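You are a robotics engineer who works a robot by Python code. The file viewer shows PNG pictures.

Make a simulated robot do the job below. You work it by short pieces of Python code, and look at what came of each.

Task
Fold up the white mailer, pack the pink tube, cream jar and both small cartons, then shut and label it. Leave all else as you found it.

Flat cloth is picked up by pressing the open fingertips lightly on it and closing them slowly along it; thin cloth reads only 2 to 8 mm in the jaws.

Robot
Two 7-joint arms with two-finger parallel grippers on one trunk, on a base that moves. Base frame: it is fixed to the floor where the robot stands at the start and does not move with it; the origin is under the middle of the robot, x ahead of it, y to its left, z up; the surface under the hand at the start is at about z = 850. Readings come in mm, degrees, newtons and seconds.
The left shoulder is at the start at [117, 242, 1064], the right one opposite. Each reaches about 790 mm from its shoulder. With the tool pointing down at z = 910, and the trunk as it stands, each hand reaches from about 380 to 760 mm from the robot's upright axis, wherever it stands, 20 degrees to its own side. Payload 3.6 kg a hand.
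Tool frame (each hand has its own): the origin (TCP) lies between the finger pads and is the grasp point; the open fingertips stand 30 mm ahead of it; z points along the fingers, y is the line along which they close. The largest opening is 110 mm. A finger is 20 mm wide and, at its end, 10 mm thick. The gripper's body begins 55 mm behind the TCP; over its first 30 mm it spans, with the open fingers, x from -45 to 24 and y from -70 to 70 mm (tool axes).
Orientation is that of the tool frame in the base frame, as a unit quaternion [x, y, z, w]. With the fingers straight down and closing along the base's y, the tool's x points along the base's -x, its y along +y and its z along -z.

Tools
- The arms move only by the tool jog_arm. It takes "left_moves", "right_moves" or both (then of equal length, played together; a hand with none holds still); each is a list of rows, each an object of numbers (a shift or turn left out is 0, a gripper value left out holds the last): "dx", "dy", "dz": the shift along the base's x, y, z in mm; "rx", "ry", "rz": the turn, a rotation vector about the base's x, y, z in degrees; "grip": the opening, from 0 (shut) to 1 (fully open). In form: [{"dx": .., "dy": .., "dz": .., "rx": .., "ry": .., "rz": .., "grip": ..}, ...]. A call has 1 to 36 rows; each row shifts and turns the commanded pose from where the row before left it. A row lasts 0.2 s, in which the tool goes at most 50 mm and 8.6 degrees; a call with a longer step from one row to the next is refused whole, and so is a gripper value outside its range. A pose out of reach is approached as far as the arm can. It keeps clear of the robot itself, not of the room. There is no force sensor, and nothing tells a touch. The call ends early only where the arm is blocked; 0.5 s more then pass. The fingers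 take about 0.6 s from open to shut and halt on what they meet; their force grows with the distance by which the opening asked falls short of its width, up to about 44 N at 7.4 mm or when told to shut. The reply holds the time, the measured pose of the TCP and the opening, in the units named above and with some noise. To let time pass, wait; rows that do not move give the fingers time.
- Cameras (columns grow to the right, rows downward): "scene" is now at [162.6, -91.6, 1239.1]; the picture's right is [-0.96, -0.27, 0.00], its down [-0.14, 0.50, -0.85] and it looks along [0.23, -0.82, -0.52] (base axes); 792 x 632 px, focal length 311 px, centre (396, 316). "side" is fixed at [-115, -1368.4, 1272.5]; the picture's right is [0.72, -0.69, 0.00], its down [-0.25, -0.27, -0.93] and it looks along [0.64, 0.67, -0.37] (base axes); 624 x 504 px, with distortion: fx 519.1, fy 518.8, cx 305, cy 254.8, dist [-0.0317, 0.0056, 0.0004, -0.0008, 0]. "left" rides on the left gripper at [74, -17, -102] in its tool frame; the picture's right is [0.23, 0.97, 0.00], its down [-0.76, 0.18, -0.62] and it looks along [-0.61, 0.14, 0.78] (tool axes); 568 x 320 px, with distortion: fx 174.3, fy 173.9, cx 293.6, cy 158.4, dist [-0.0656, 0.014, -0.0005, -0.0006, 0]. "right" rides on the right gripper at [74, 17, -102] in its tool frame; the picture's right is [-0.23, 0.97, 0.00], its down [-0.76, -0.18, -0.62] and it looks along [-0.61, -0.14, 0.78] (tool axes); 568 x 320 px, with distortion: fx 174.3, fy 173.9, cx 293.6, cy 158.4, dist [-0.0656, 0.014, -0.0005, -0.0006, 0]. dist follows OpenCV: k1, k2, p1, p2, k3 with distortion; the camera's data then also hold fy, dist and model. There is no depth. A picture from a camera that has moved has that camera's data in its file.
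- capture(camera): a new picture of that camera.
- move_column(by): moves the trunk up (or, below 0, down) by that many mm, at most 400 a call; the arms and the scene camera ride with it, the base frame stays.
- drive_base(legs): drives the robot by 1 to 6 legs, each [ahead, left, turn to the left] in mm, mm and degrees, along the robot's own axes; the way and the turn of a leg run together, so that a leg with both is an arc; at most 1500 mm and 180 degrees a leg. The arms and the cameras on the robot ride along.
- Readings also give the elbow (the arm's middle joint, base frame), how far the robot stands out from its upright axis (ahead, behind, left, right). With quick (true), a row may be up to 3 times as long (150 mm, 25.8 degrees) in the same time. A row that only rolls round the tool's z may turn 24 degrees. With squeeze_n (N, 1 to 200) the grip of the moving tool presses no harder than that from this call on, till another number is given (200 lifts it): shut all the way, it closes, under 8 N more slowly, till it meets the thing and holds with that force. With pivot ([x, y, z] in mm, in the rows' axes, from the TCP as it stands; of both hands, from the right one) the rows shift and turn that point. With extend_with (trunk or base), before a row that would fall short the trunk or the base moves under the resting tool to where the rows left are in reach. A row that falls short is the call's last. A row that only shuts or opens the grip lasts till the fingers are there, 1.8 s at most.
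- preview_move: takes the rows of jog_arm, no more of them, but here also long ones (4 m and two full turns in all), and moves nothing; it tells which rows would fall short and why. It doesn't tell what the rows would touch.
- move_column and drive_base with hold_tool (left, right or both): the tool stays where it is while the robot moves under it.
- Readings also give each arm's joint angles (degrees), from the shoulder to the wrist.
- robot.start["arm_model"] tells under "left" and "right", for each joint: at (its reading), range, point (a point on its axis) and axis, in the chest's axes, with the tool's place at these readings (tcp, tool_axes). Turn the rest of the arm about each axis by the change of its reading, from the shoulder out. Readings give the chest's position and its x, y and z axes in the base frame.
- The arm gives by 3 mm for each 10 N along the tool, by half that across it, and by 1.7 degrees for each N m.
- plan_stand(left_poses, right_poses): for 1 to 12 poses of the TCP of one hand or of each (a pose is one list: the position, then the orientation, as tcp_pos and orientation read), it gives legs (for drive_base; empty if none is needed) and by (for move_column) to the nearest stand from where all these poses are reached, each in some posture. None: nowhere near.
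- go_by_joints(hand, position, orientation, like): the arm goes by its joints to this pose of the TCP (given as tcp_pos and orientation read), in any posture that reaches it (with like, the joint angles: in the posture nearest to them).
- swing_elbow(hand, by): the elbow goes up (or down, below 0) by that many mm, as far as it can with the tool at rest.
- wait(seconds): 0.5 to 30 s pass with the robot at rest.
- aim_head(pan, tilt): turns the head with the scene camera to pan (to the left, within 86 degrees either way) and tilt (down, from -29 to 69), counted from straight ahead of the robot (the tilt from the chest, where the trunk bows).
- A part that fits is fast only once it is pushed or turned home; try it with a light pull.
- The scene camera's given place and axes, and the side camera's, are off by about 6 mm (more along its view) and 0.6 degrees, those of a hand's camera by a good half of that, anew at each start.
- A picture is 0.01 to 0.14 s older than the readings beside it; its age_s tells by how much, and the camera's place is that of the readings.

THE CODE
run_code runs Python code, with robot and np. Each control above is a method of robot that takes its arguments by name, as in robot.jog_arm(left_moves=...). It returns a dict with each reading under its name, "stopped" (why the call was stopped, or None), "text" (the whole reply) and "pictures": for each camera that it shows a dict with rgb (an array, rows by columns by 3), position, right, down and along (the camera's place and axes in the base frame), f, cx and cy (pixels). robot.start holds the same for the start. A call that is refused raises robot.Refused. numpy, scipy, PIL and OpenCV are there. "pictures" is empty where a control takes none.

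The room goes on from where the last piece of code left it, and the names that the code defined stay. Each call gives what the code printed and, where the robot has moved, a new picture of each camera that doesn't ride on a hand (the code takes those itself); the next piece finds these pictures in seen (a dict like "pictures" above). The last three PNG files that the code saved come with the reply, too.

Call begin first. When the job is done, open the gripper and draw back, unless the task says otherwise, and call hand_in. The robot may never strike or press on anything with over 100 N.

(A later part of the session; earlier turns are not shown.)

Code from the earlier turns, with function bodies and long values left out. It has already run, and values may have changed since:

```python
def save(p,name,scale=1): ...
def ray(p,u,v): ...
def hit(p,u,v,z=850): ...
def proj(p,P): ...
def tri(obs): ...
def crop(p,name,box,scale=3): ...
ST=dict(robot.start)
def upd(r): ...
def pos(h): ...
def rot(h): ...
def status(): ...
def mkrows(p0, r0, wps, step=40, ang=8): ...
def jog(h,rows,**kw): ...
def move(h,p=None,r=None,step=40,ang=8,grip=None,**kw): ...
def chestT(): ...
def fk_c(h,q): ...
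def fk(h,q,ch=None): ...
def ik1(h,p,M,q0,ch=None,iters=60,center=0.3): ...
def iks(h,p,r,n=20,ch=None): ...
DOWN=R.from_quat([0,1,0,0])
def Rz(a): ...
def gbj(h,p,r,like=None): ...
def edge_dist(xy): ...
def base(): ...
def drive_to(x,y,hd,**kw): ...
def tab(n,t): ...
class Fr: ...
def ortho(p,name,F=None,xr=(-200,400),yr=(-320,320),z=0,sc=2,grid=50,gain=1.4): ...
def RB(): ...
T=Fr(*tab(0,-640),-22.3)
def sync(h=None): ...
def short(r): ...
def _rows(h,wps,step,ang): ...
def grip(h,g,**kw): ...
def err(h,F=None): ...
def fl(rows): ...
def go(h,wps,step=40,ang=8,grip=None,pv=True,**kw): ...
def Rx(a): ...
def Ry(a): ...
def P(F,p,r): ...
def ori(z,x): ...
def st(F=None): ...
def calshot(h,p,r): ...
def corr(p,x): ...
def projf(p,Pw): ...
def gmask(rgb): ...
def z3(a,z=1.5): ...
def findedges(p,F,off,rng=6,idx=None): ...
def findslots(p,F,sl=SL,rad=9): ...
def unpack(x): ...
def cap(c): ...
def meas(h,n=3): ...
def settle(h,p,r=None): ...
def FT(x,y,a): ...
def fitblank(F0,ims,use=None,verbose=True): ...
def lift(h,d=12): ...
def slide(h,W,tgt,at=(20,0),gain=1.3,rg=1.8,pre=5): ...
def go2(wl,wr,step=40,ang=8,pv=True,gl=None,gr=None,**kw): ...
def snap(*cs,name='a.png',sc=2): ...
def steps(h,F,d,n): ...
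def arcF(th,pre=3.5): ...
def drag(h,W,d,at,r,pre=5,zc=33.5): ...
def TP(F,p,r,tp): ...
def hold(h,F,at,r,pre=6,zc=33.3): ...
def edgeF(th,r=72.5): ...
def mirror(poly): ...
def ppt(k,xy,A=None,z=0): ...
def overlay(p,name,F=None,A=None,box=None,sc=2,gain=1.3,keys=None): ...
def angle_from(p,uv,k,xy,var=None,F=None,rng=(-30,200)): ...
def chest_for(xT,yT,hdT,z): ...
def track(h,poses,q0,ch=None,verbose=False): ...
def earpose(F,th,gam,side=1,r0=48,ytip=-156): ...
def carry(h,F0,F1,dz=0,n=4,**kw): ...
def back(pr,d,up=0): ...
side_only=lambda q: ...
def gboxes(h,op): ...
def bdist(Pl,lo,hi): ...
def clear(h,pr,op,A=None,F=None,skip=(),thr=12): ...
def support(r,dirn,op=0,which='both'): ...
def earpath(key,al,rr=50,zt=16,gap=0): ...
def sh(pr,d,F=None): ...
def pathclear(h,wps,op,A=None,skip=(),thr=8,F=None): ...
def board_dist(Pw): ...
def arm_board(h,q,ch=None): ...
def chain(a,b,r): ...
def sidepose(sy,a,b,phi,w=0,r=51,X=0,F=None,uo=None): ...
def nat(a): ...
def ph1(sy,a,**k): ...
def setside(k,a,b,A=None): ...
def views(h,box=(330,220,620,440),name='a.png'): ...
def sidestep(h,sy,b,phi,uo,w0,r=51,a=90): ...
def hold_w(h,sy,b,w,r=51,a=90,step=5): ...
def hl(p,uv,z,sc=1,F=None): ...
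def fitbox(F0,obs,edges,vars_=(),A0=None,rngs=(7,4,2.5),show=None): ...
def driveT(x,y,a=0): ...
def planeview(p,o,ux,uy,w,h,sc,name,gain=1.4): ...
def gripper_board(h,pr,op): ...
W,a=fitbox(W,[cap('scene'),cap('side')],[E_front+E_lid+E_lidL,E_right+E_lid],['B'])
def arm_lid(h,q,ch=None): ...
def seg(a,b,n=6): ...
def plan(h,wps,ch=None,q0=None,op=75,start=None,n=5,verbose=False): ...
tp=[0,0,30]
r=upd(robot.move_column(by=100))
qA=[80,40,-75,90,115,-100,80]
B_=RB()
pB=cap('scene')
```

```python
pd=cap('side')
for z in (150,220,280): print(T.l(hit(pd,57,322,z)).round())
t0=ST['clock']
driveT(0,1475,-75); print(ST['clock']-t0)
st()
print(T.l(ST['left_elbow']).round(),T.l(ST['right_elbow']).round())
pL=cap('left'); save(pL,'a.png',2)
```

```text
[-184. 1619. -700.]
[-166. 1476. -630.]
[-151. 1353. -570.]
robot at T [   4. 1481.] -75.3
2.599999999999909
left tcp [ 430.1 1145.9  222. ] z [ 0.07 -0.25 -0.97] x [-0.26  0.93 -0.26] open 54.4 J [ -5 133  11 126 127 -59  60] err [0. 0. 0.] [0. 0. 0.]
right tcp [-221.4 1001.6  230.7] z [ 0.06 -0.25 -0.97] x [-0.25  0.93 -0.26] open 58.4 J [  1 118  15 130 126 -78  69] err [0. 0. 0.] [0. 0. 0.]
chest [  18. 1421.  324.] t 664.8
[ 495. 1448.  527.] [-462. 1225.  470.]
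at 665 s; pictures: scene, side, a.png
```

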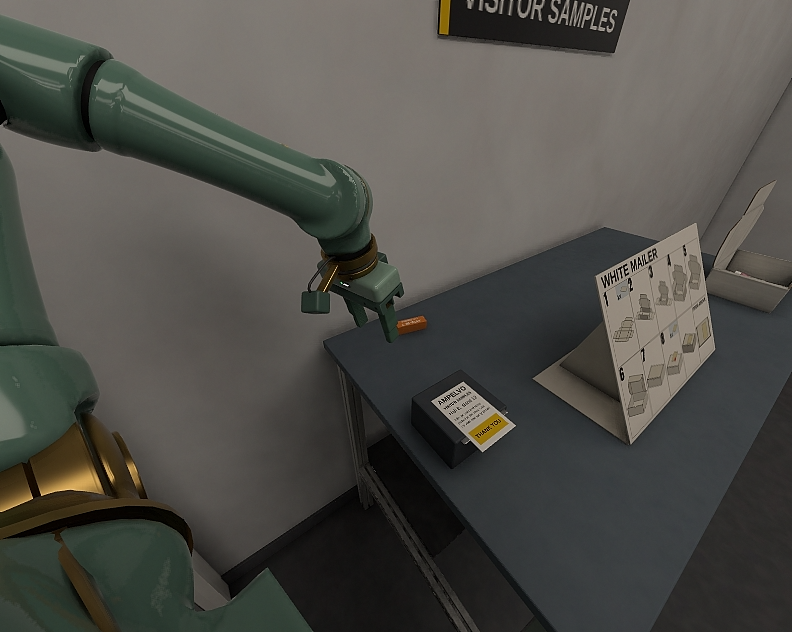

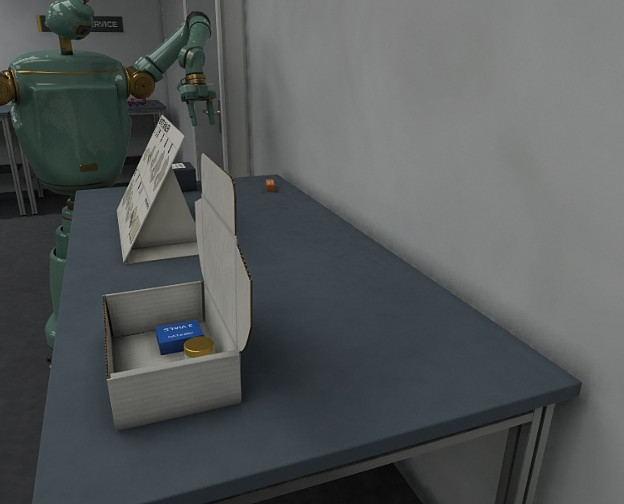

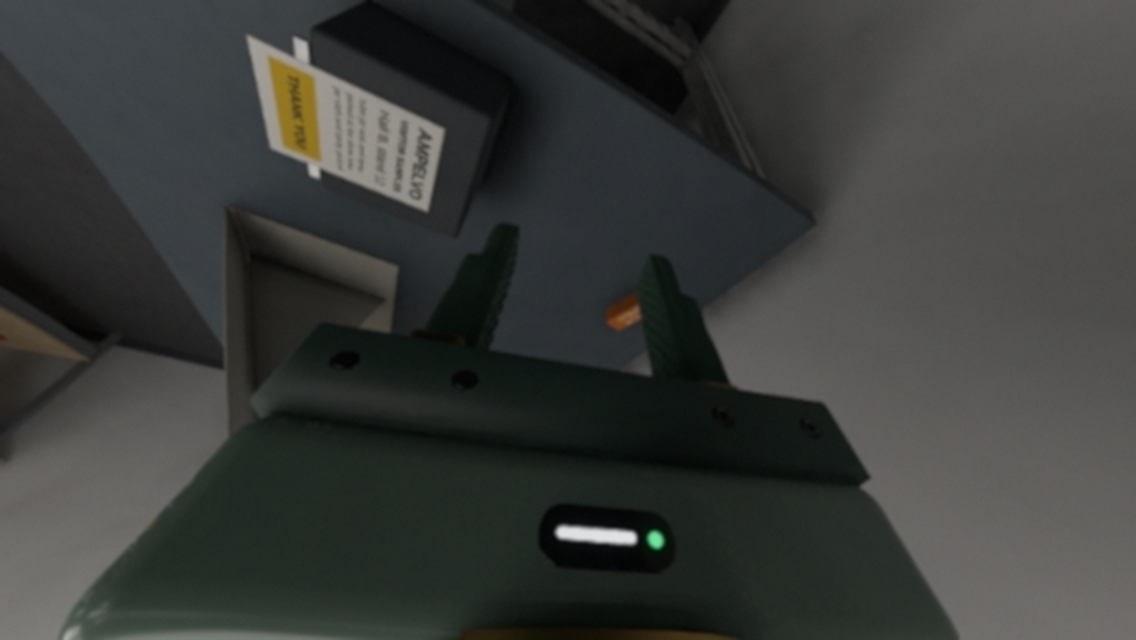

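```python
pS2=cap('scene'); pL1=cap('left')
crop(pS2,'a.png',(385,300,535,480),6)
crop(pL1,'b.png',(110,0,270,130),7)
```

```text
at 665 s; pictures: a.png, b.png
```

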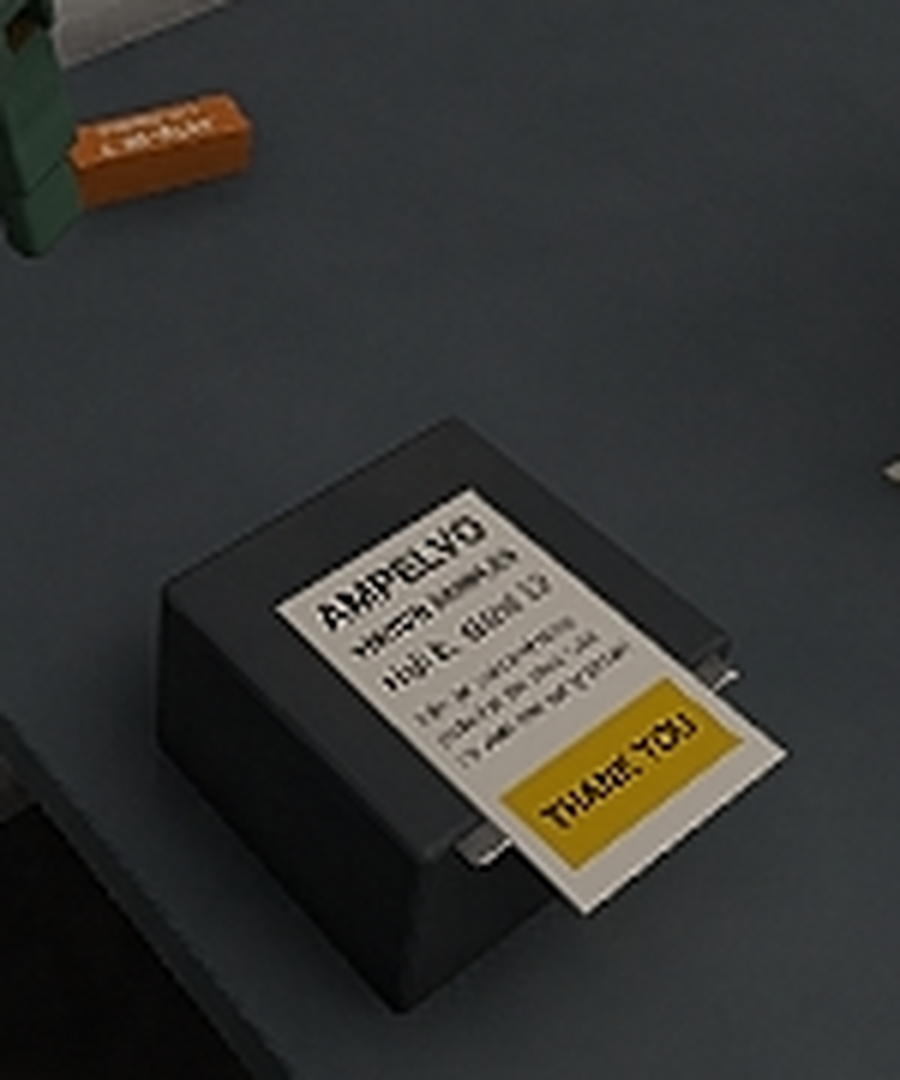

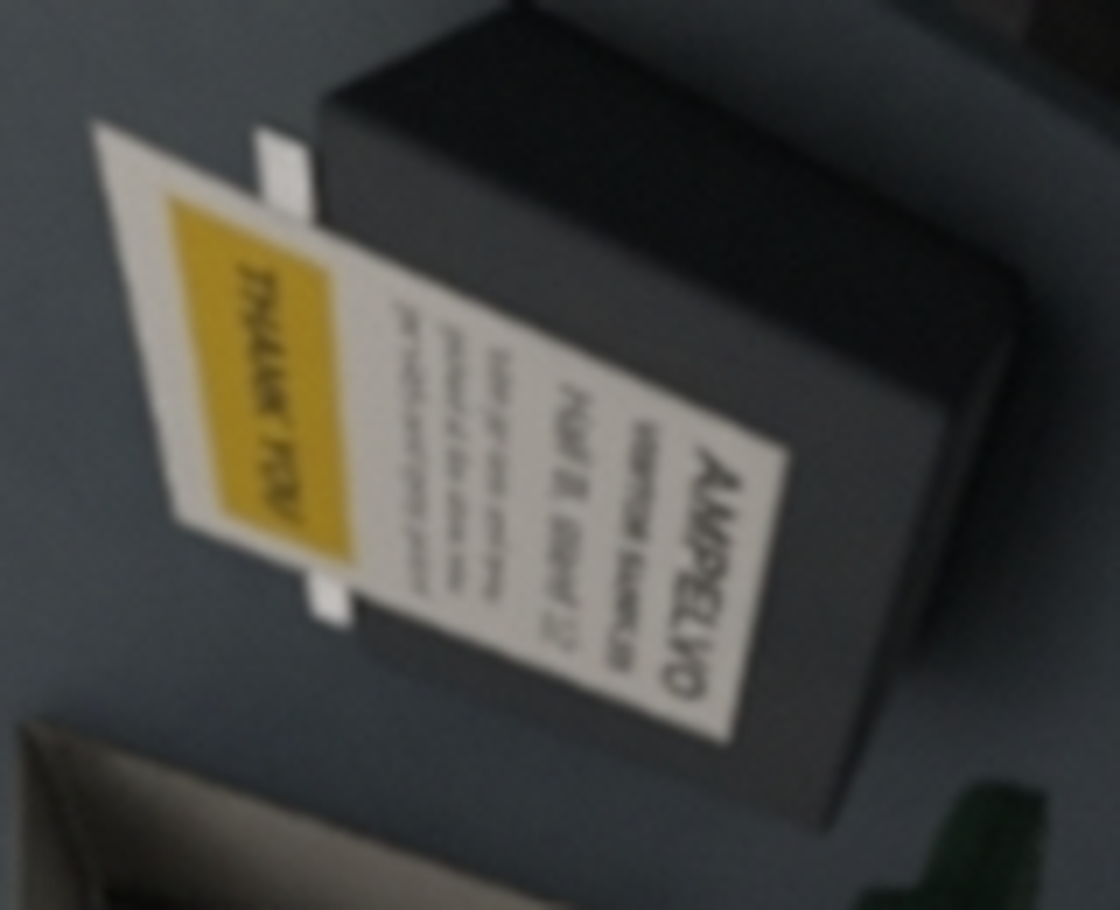

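```python
def uvc(uv,box,sc): return (box[0]+(uv[0]+.5)/sc-.5, box[1]+(uv[1]+.5)/sc-.5)
pairs={'FL':((586,915),(91,118)),'FR':((790,753),(175,520)),'BR':((472,488),(729,745)),'BL':((275,607),(791,452)),
 'plateL':((483,868),(255,127)),'plateR':((740,676),(312,618)),'dFL':((418,860),(320,98)),'dBL':((165,588),(950,405)),'dBR':((452,418),(828,832))}
LAB={}
for k,(a,b) in pairs.items():
    X,e=tri([(pS2,*uvc(a,(385,300),6)),(pL1,*uvc(b,(110,0),7))]); LAB[k]=T.l(X); print(k,T.l(X).round(1),np.round(e,1))
for uv in [(248,168),(85,207)]: print(T.l(hit(pS2,*uvc(uv,(385,300),6))).round())
for uv in [(400,1015),(158,740)]: print(T.l(hit(pS2,*uvc(uv,(385,300),6))).round())
for tl in (12,18):
    rO=Rz(-103)*Ry(-tl)*DOWN
    wps=[TP(T,[520,1040,150],rO,tp),TP(T,[590,940,80],rO,tp),TP(T,[600,935,6],rO,tp)]
    print(plan('left',wps,op=50,verbose=True,n=4))
```

```text
FL [ 231.6 1095.8   72.5] [1.1 1.1]
FR [ 230.4 1019.2   73.5] [1. 1.]
BR [ 345.3 1017.1   72.9] [1.2 1.2]
BL [ 346.5 1094.6   72.7] [1. 1.]
plateL [ 255.6 1106.    70.8] [0.8 0.8]
plateR [ 254.6 1006.9   72. ] [2.2 2.2]
dFL [ 266.6 1116.8   71.4] [1.6 1.6]
dBL [ 371.2 1115.5   70.9] [0.1 0.1]
dBR [371.4 998.9  70.4] [0.9 0.9]
[578. 904.   0.]
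[599. 977.   0.]
[ 265. 1117.    0.]
[ 372. 1116.    0.]
[-24. 118.  33. 115. 124. -78.  54.] 29 [ 543. 1430.  443.]
[-33. 121.  38. 103. 128. -76.  34.] 26 [ 542. 1402.  434.]
[-43. 124.  43.  89. 134. -76.  15.] 23 [ 537. 1368.  422.]
[-53. 129.  46.  76. 137. -75.   7.] 13 [ 528. 1333.  405.]
[-63. 135.  52.  60. 140. -76.  -1.] 3 [ 513. 1294.  377.]
[-66. 145.  50.  36. 153. -79. -13.] -66 [ 479. 1250.  372.]
[-66. 147.  46.  34. 156. -76. -16.] -94 [ 475. 1246.  371.]
[-66. 147.  43.  33. 160. -73. -19.] -123 [ 474. 1245.  370.]
[-66. 147.  41.  31. 163. -70. -22.] -155 [ 475. 1245.  369.]
(-155, 256, (272, 'rail'), 793, array([-66., 147.,  41.,  31., 163., -70., -22.]))
[-22. 117.  32. 116. 122. -76.  54.] 28 [ 545. 1437.  440.]
[-31. 118.  35. 106. 124. -71.  34.] 29 [ 547. 1417.  429.]
[-40. 121.  40.  93. 130. -68.  12.] 26 [ 545. 1389.  419.]
[-50. 126.  43.  81. 134. -66.   4.] 16 [ 537. 1353.  406.]
[-60. 131.  49.  66. 139. -67.  -4.] 6 [ 525. 1315.  382.]
[-66. 140.  49.  45. 150. -69. -15.] -36 [ 498. 1270.  368.]
[-66. 142.  45.  43. 155. -66. -20.] -62 [ 493. 1264.  367.]
[-66. 143.  41.  41. 159. -63. -24.] -93 [ 488. 1259.  367.]
[-66. 145.  39.  38. 163. -60. -27.] -126 [ 484. 1255.  367.]
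(-126, 258, (274, 'tipB'), 789, array([-66., 145.,  39.,  38., 163., -60., -27.]))
at 665 s; pictures: none, as the robot has not moved
```

```python
rO=Rz(-100)*Ry(-14)*DOWN
tgt=TP(T,[520,1050,170],rO,tp)
q1,ep,er,mg,el=ik1('left',tgt[0],tgt[1].as_matrix(),[90,60,-70,90,120,-110,30]); print(q1.round(),ep,er,mg,T.l(el).round())
q0=np.array(ST['left_joint angles'])
for t in np.linspace(0,1,9):
    p_,M_,pt_,_=fk('left',q0+(q1-q0)*t); print(T.l(p_).round(),T.l(pt_[3]).round(),T.l(pt_[5]).round())
print(T.l(pt_[0]).round(),T.l(pt_[1]).round())
```

```text
[  96.   65.  -75.   92.  123. -108.   36.] 2.2737367544323206e-13 2.314976797297173e-14 40.83639257948171 [ 559. 1383.  321.]
[ 431. 1146.  221.] [ 494. 1446.  524.] [ 419. 1194.  405.]
[ 498. 1163.  242.] [ 514. 1500.  497.] [ 480. 1222.  422.]
[ 546. 1183.  243.] [ 530. 1536.  456.] [ 530. 1249.  420.]
[ 574. 1193.  227.] [ 545. 1552.  409.] [ 568. 1263.  403.]
[ 583. 1187.  204.] [ 557. 1545.  363.] [ 590. 1258.  380.]
[ 577. 1165.  184.] [ 565. 1520.  326.] [ 596. 1234.  360.]
[ 561. 1132.  173.] [ 569. 1480.  305.] [ 587. 1194.  351.]
[ 540. 1094.  178.] [ 568. 1432.  303.] [ 564. 1148.  359.]
[ 521. 1057.  199.] [ 559. 1383.  321.] [ 529. 1102.  383.]
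[ 191. 1448.  321.] [ 257. 1465.  321.]
at 665 s; pictures: none, as the robot has not moved
```

```python
driveT(-130,1480,-75)
b_=T.l([*base()[:2],850])
tg=TP(T,[500+b_[0]-4,1075,170],rO,tp)
r=gbj('left',*tg,like=q1); short(r); sync(); st()
print(T.l(ST['left_elbow']).round())
```

```text
robot at T [-131. 1476.] -75.3
left tcp [ 365.7 1081.5  199.2] z [-0.04 -0.24 -0.97] x [ 0.17  0.96 -0.24] open 54.4 J [  93   69  -71  102  124 -108   42] err [0. 0. 0.] [0. 0. 0.]
right tcp [-359.  1002.6  231.1] z [ 0.06 -0.25 -0.97] x [-0.25  0.93 -0.26] open 58.4 J [  1 118  15 130 126 -78  69] err [0. 0. 0.] [0. 0. 0.]
chest [-116. 1421.  326.] t 670.0
[ 429. 1405.  320.]
at 670 s; pictures: scene, side
```

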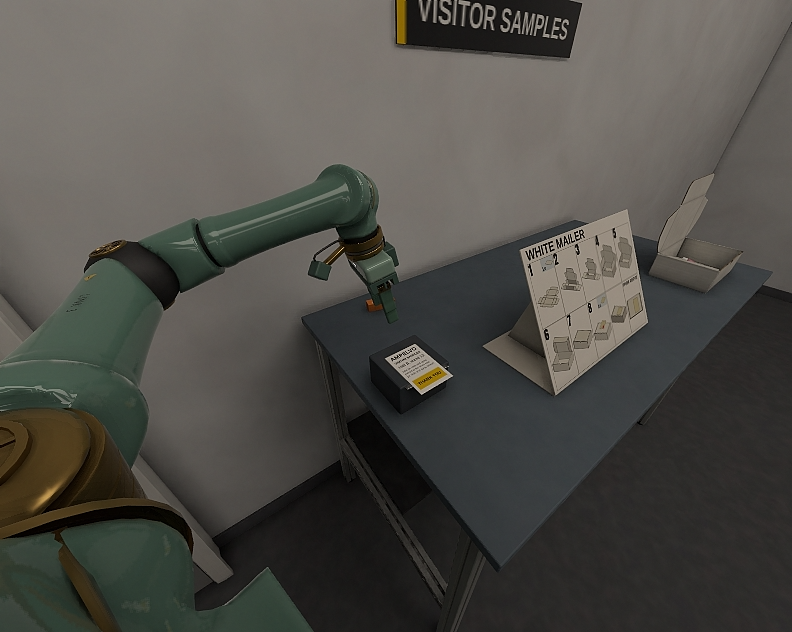

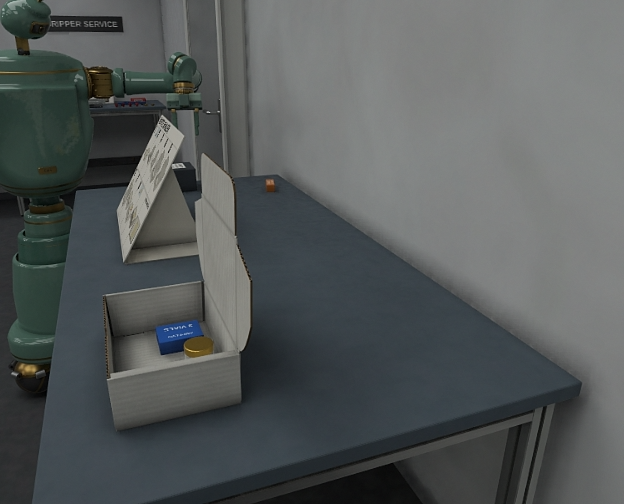

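```python
pd=cap('side'); print(RB().l(hit(pd,28,393,0)).round(), RB().l(hit(pd,28,378,60)).round())
driveT(10,1470,-75)
wps=[TP(T,[585,960,100],rO,tp),TP(T,[600,937,70],rO,tp),TP(T,[600,937,6],rO,tp)]
print(plan('left',wps,op=50,verbose=True,n=3))
```

```text
[ 100. -205. -850.] [  89. -192. -790.]
robot at T [  10. 1467.] -75.0
[  89.   61.  -70.   83.  117. -104.   29.] 47 [ 559. 1353.  299.]
[  86.   48.  -65.   58.  110. -102.   14.] 54 [ 527. 1292.  282.]
[  84.   43.  -61.   50.  106. -101.    9.] 48 [ 515. 1276.  273.]
[  84.   39.  -57.   41.  102. -100.    3.] 39 [ 499. 1257.  268.]
[ 80.  37. -54.  39.  97. -96.   0.] 37 [ 492. 1254.  252.]
[ 77.  35. -51.  35.  93. -92.  -4.] 33 [ 483. 1249.  238.]
(33, 265, (276, 'body'), 813, array([ 77.,  35., -51.,  35.,  93., -92.,  -4.]))
at 672 s; pictures: scene, side
```

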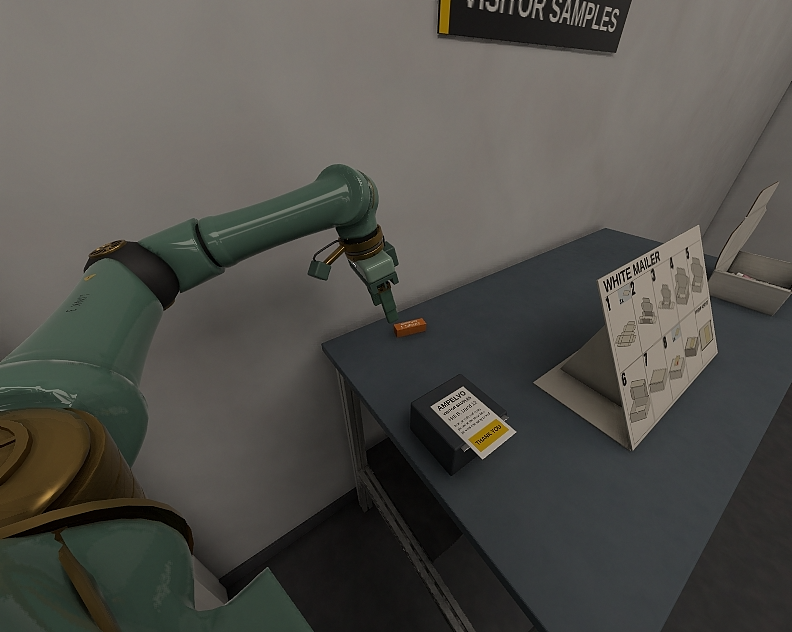

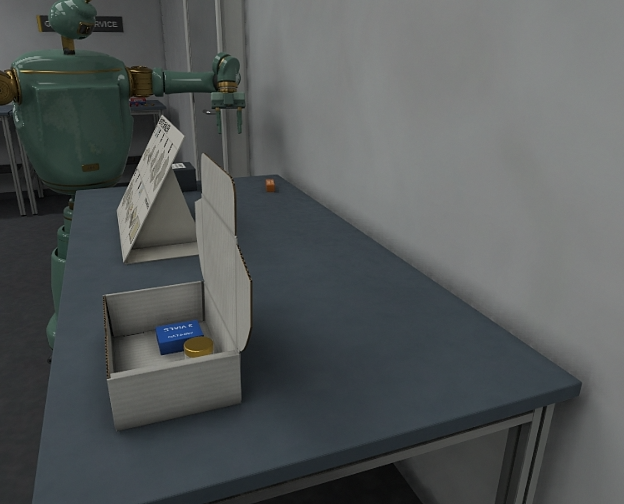

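```python
go('left',[TP(T,[550,980,110],rO,tp)],step=30)
pO1=cap('left'); save(pO1,'a.png',2)
go('left',[TP(T,[595,925,70],rO,tp)],step=25)
pO2=cap('left'); save(pO2,'b.png',2)
st(); print(T.l(ST['left_elbow']).round())
```

```text
left tcp [595.9 931.3  99. ] z [-0.04 -0.24 -0.97] x [ 0.17  0.96 -0.24] open 54.4 J [ 88  36 -67  34 107 -96   0] err [-0.4 -0.9 -0.1] [0.1 0.2 0.1]
right tcp [-215.4  995.   231.2] z [ 0.06 -0.25 -0.97] x [-0.25  0.93 -0.26] open 58.4 J [  1 118  15 130 126 -78  69] err [-1.6 -0.2 -0.8] [ 0.1 -0.1  0. ]
chest [  24. 1413.  326.] t 674.6
[ 485. 1241.  284.]
at 675 s; pictures: scene, side, a.png, b.png
```

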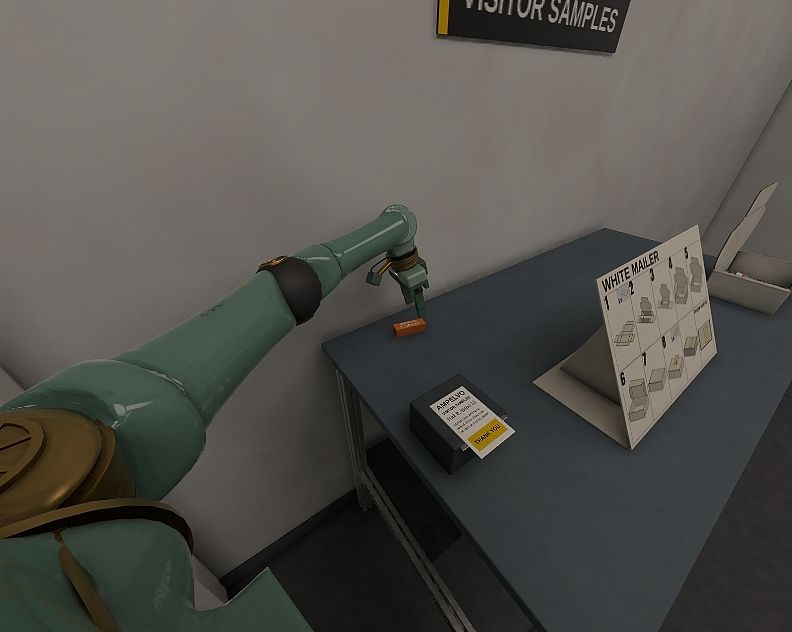

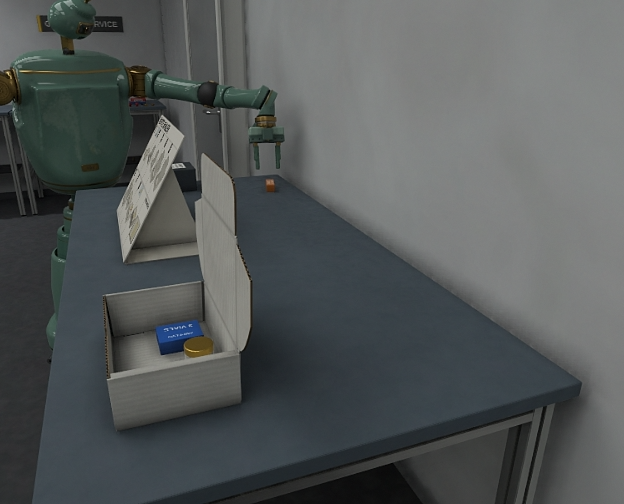

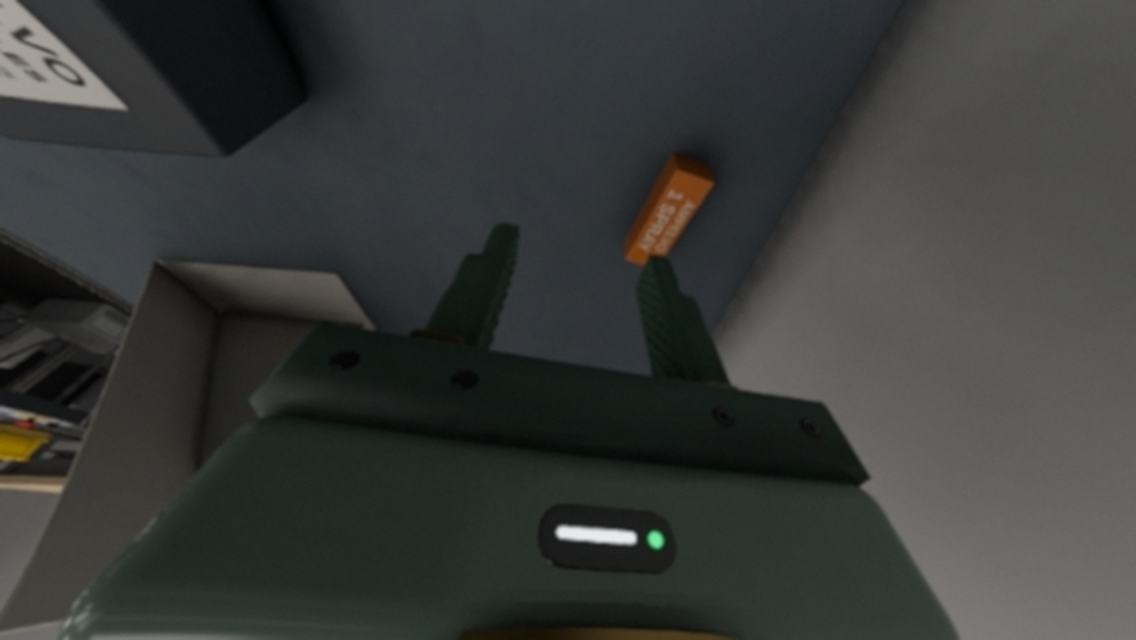

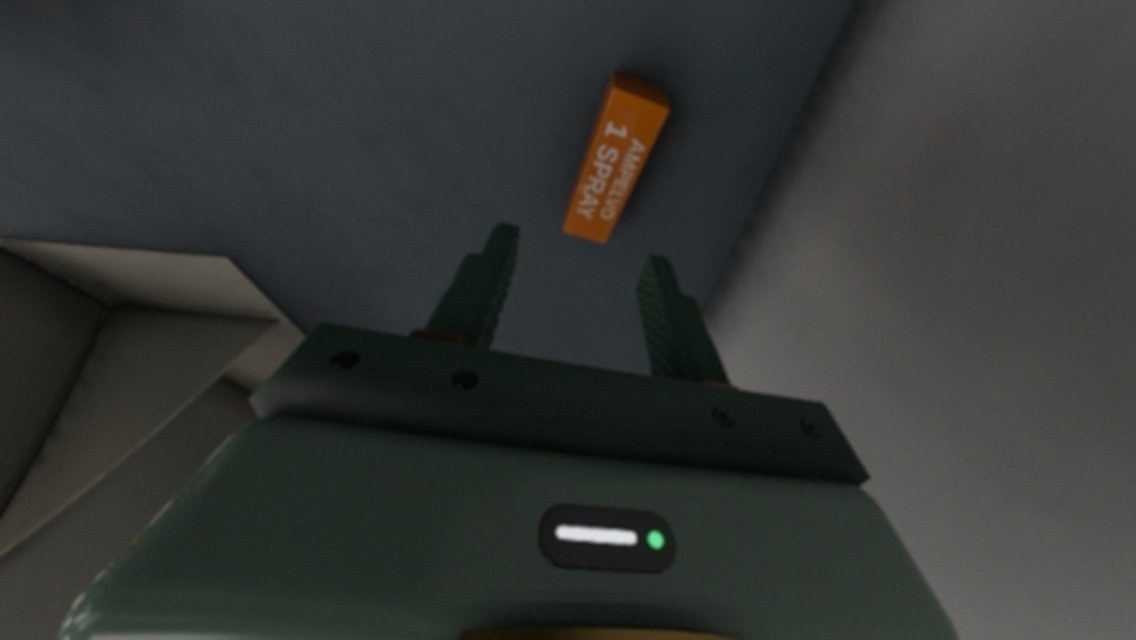

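```python
o1=[(677,167),(715,183),(626,260)]; o2=[(613,84),(670,108),(563,232),(605,243)]
for a,b in zip(o1,o2):
    X,e=tri([(pO1,a[0]/2-.25,a[1]/2-.25),(pO2,b[0]/2-.25,b[1]/2-.25)]); print(T.l(X).round(1),np.round(e,1))
for z in (20,24):
    C=np.array([hl(pO2,u,z,2,T) for u in o2]); print(z,C[:,:2].tolist(),C.mean(0),np.degrees(np.arctan2(*((C[2]+C[3]-C[0]-C[1])[[1,0]]))))
```

```text
[602.5 977.   18.4] [0.2 0.2]
[627.7 970.5  21.9] [0.2 0.2]
[580.9 899.6  22. ] [0.4 0.4]
20 [[602.4, 977.3], [627.9, 969.7], [580.5, 897.5], [605.7, 891.4]] [604.125 933.975  20.   ] -105.58577358664914
24 [[602.3, 978.6], [627.2, 971.1], [580.9, 900.8], [605.6, 894.8]] [604.    936.325  24.   ] -105.59120653229665
at 675 s; pictures: none, as the robot has not moved
```

```python
rO=Rz(-105.6)*Ry(-14)*DOWN
go('left',[TP(T,[604,936,45],rO,tp)],step=15,grip=50/110)
settle('left',*TP(T,[604,936,35],rO,tp))
go('left',[TP(T,[604,936,6.5],rO,tp)],step=8)
print(err('left'))
save(cap('left'),'a.png',2)
print(grip('left',0,squeeze_n=12))
go('left',[TP(T,[604,940,50],rO,tp)],step=15)
print(ST['left_opening'])
save(cap('left'),'b.png',2)
```

```text
(array([-0.1,  1.2,  1.2]), array([ 0. , -0.1, -0.1]))
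25.3
25.3
at 681 s; pictures: scene, side, a.png, b.png
```

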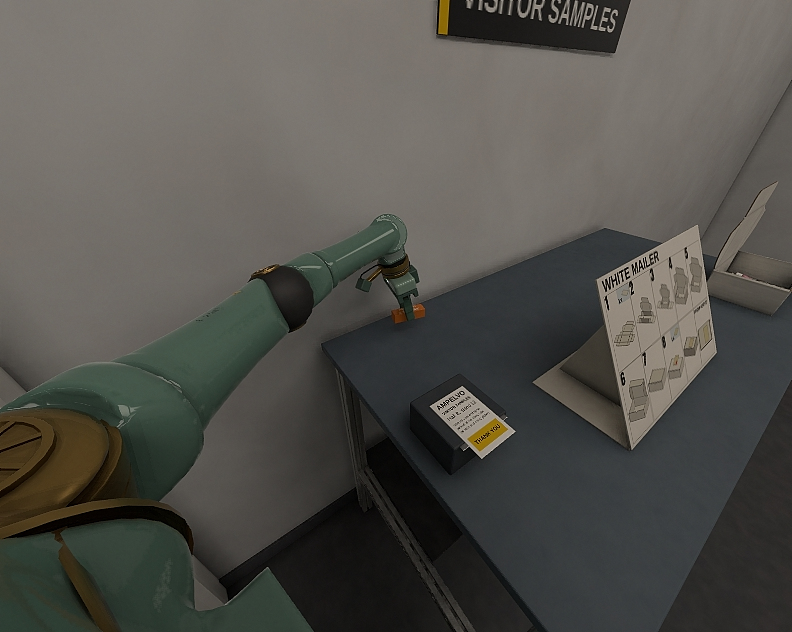

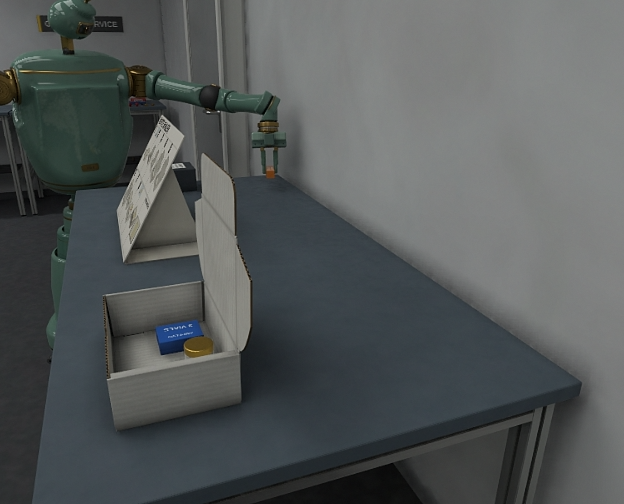

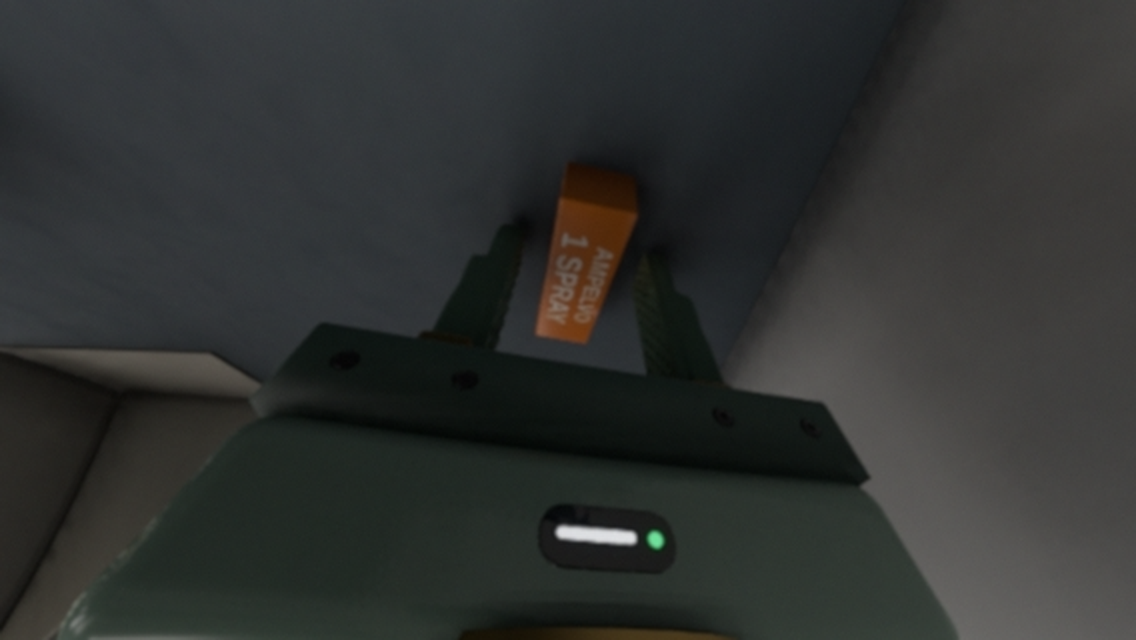

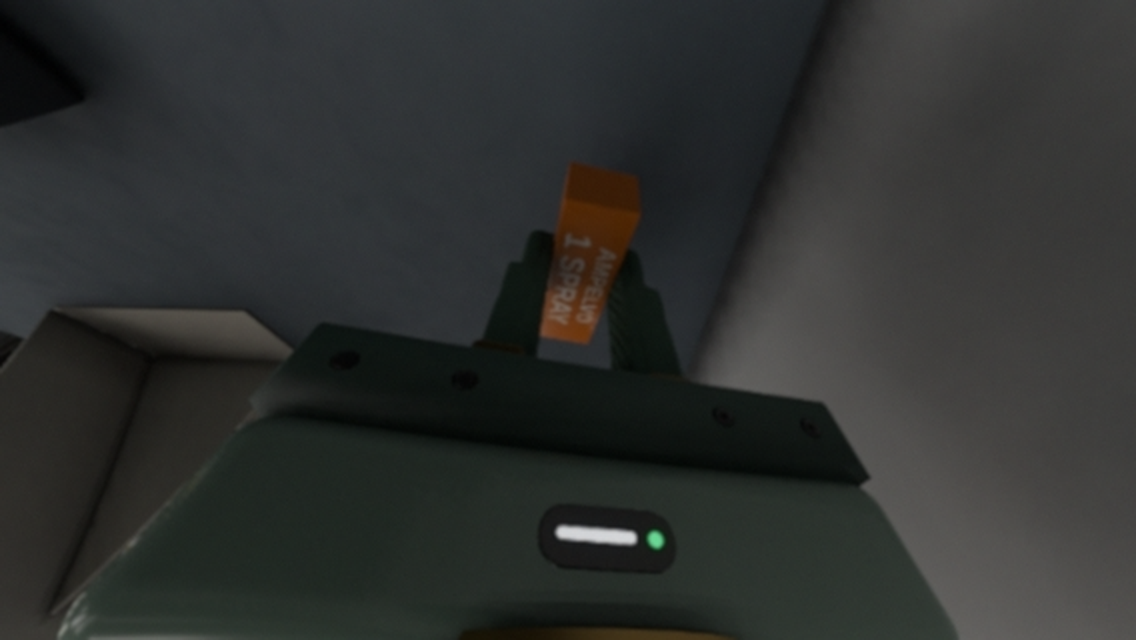

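```python
B_=RB()
go('left',[TP(T,[560,990,140],rO,tp),TP(B_,[460,300,170],Rz(-35)*Ry(-14)*DOWN,tp)],step=35)
st(B_)
driveT(-440,1480,-75)
driveT(-440,1480,0)
upd(robot.aim_head(pan=0,tilt=40))
st()
```

```text
left tcp [456.3 304.7 200.4] z [ 0.2  -0.13 -0.97] x [-0.8   0.55 -0.24] open 25.3 J [  92   69  -70  118  126 -109   49] err [2.2 0.6 1.3] [ 0.3 -0.3  0.3]
right tcp [ 397.7 -339.   231. ] z [ 0.26 -0.   -0.97] x [-0.97  0.   -0.26] open 58.4 J [  1 118  15 130 126 -78  69] err [-0.2 -1.6 -1. ] [0.1 0.1 0. ]
chest [ 56.   0. 325.] t 683.0
robot at T [-448. 1486.] -75.1
robot at T [-440. 1472.] 1.0
left tcp [  13.5 1789.1  201.2] z [ 0.2  -0.13 -0.97] x [-0.81  0.54 -0.24] open 25.3 J [  92   69  -70  118  126 -109   49] err [ 0.2 -0.2  0. ] [0. 0. 0.]
right tcp [ -34.2 1142.   232.4] z [ 0.26  0.   -0.97] x [-0.97 -0.02 -0.26] open 58.4 J [  1 118  15 130 126 -78  69] err [-0.2 -0.2  0.1] [0.2 0.  0. ]
chest [-383. 1476.  326.] t 692.5
at 692 s; pictures: scene, side
```

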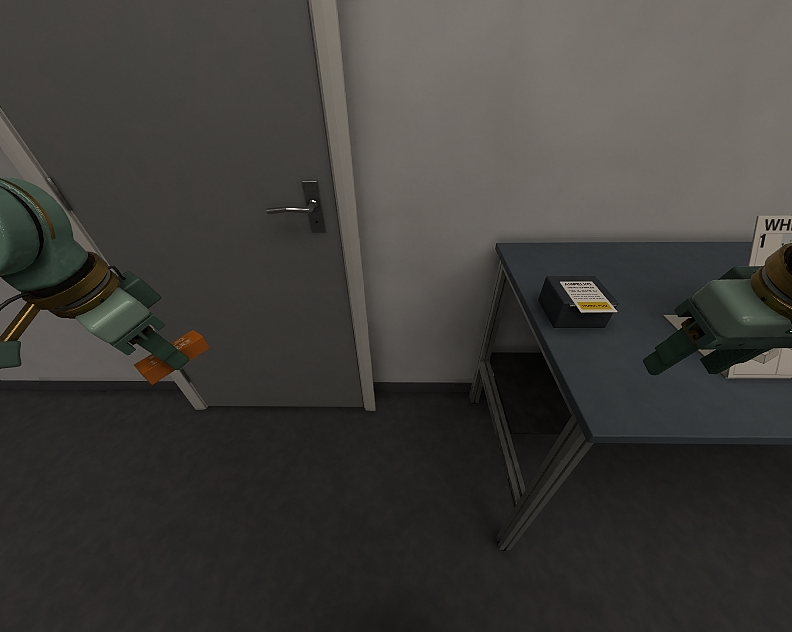

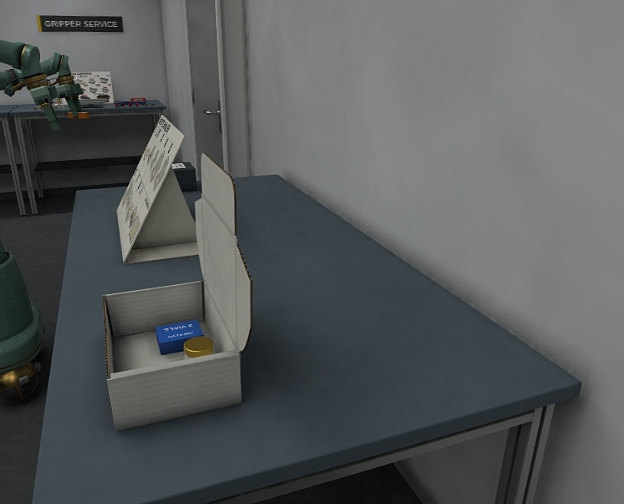

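```python
driveT(-440,0,0)
driveT(-335,-5,0)
st(W)
ps=cap('scene'); overlay(ps,'a.png',box=(250,200,560,500),sc=3.5)
rQ=Rz(-90)*Ry(-14)*DOWN
wps=[TP(W,[-60,160,140],Rz(-60)*Ry(-14)*DOWN,tp),TP(W,[-24,-3,110],rQ,tp),TP(W,[-24,-3,10],rQ,tp)]
print(plan('left',wps,op=36,verbose=True,n=4))
print(pathclear('left',wps,36,thr=14))
```

```text
robot at T [-434.   -2.] 0.7
robot at T [-333.   -2.] 0.4
left tcp [-24.5 311.2 200.9] z [ 0.2  -0.13 -0.97] x [-0.8   0.55 -0.24] open 25.3 J [  92   69  -70  118  126 -109   49] err [0. 0. 0.] [0. 0. 0.]
right tcp [ -77.7 -336.2  230.6] z [ 0.26 -0.   -0.97] x [-0.97 -0.01 -0.26] open 58.4 J [  1 118  15 130 126 -78  69] err [0. 0. 0.] [0. 0. 0.]
chest [-422.    3.  325.] t 703.7
[ 100.   65.  -81.  123.  124. -102.   46.] 21 [-98. 510. 329.]
[  99.   59.  -82.  125.  122. -100.   46.] 19 [-71. 492. 327.]
[ 99.  52. -83. 127. 120. -98.  45.] 17 [-40. 466. 325.]
[ 98.  41. -84. 120. 119. -97.  38.] 24 [ -1. 422. 319.]
[ 96.  31. -84. 112. 118. -97.  30.] 32 [ 28. 373. 309.]
[ 94.  20. -83. 101. 118. -98.  20.] 43 [ 47. 319. 297.]
[ 89.  20. -84. 101. 113. -96.  18.] 43 [ 44. 319. 273.]
[ 84.  20. -84. 100. 108. -95.  17.] 43 [ 39. 318. 248.]
[ 80.  20. -84.  98. 103. -94.  14.] 43 [ 32. 316. 223.]
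(17, 132, (148, 'rail'), 47, array([ 80.,  20., -84.,  98., 103., -94.,  14.]))
{('base', 'tipA'): 7, ('base', 'tipB'): 7, ('F', 'rail'): 13}
at 704 s; pictures: scene, side, a.png
```

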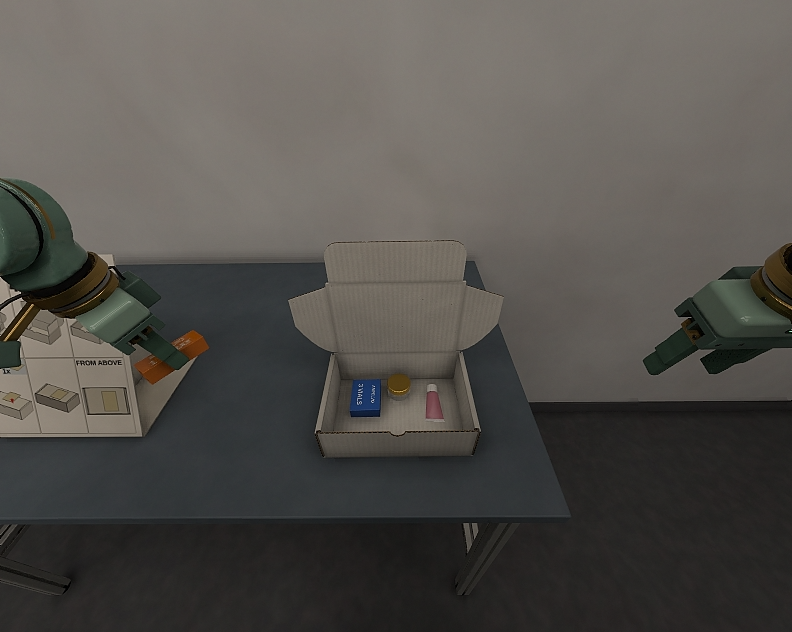

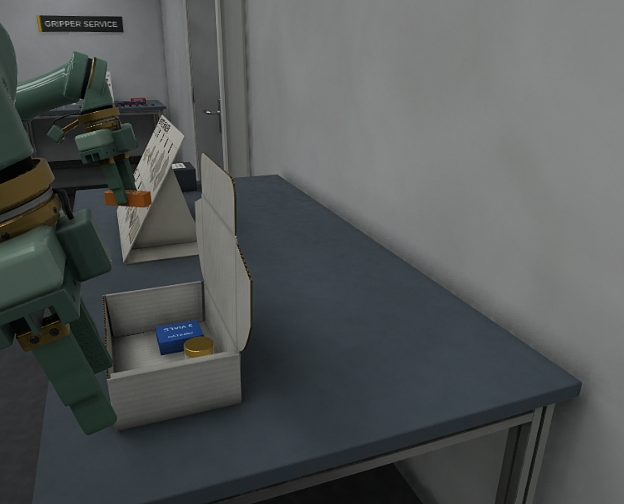

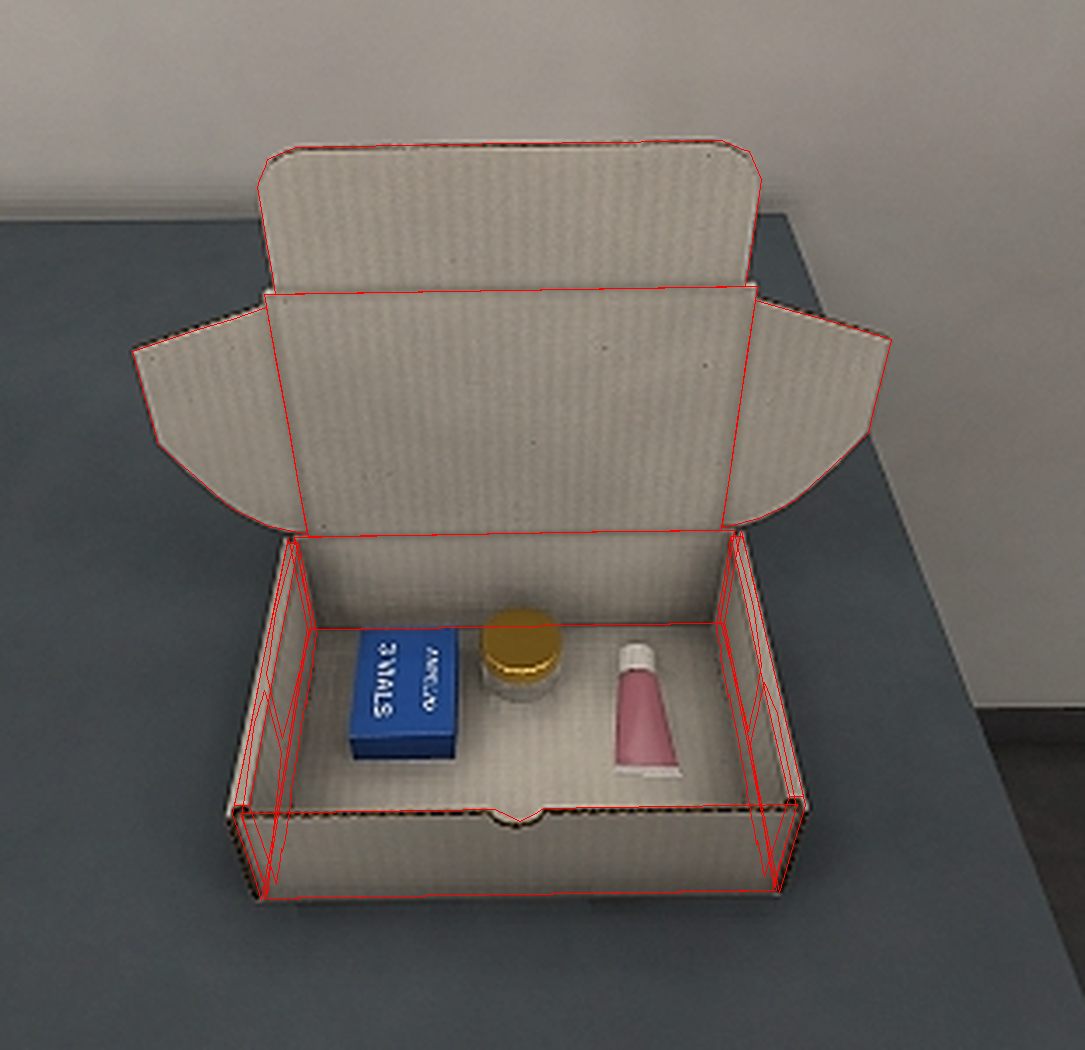

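```python
for nm,uv,z in [('blueFL',(352,758),3),('blueFR',(455,757),3),('tubeL',(613,772),8),('jar',(521,700),3)]:
    print(nm,W.l(hit(ps,*uvc(uv,(250,200),3.5),850+z)).round(1))
go('left',[TP(W,[-60,160,140],Rz(-60)*Ry(-14)*DOWN,tp),TP(W,[-26,2,110],rQ,tp),TP(W,[-26,2,60],rQ,tp)],step=30)
settle('left',*TP(W,[-26,2,45],rQ,tp))
pL=cap('left'); overlay(pL,'a.png',sc=2)
```

```text
blueFL [-6.6 83.1  3. ]
blueFR [-6.9 31.5  3. ]
tubeL [-19.7 -46.3   8. ]
jar [26.  -2.1  3. ]
at 708 s; pictures: scene, side, a.png
```

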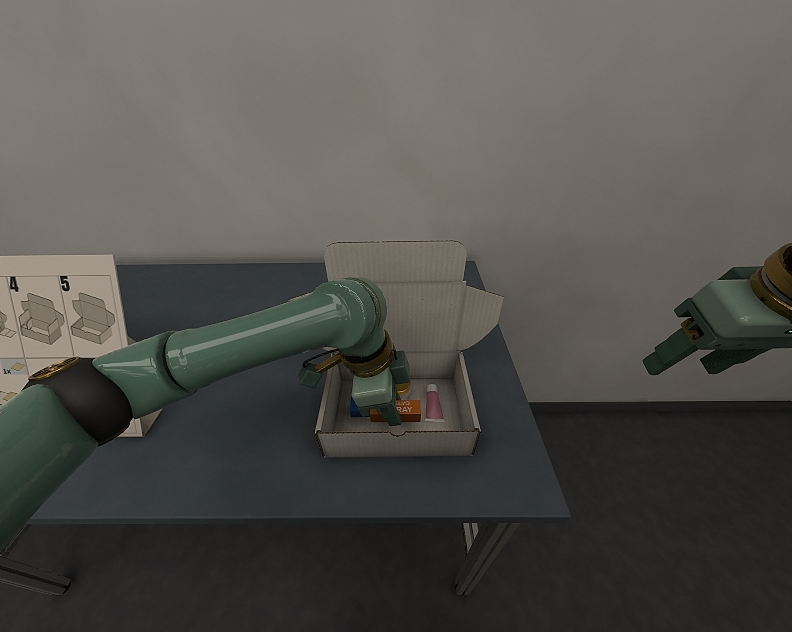

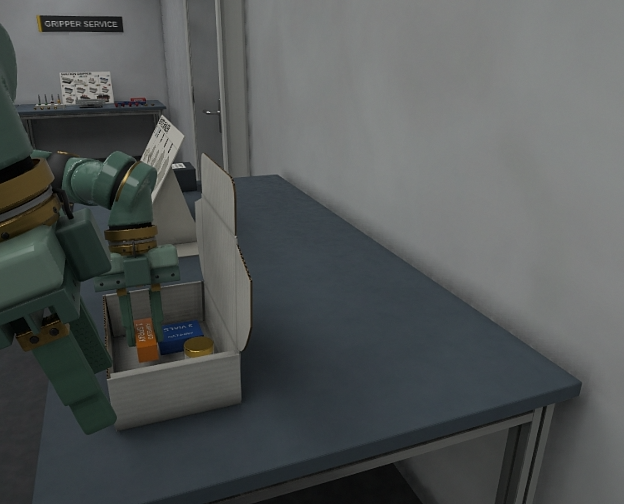

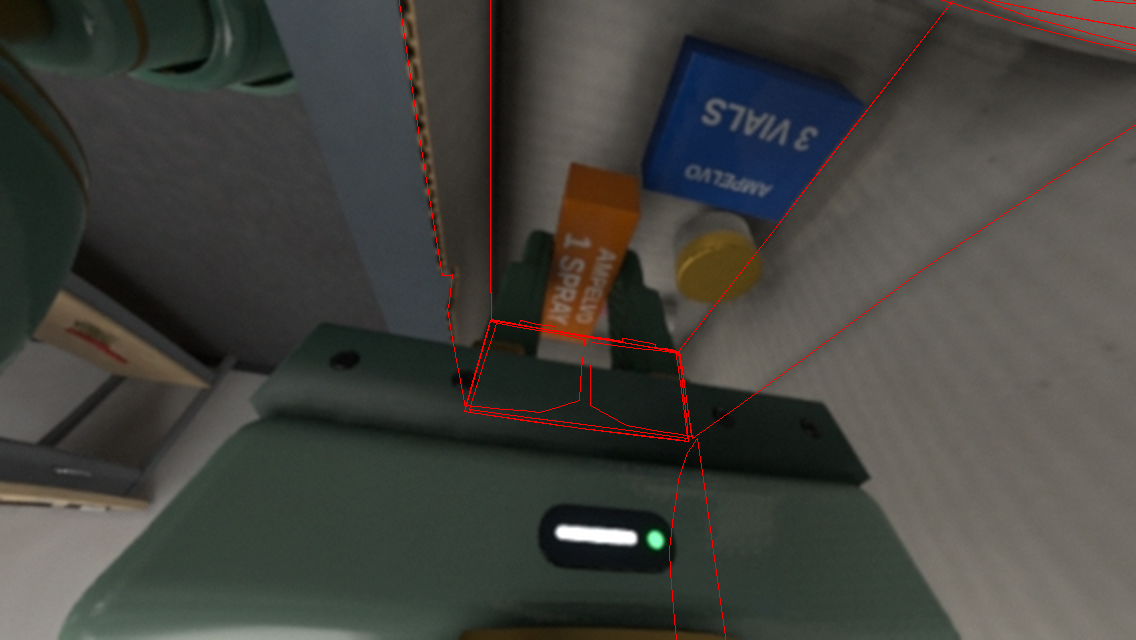

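```python
go('left',[TP(W,[-23.5,3,25],rQ,tp)],step=10)
settle('left',*TP(W,[-23.5,3,20],rQ,tp))
go('left',[TP(W,[-23.5,3,9.7],rQ,tp)],step=4)
print(err('left',W))
print(grip('left',36/110,squeeze_n=200))
go('left',[TP(W,[-23.5,12,50],rQ,tp),TP(W,[-25,20,130],rQ,tp)],step=20)
pL=cap('left'); save(pL,'a.png',2)
go('left',[TP(W,[-30,-40,150],Rz(-90)*Ry(10)*DOWN,tp)],step=30)
pL=cap('left'); save(pL,'b.png',2)
```

```text
(array([-0.7, -0.9,  0.3]), array([ 0. , -0.1, -0.2]))
36.3
at 715 s; pictures: scene, side, a.png, b.png
```

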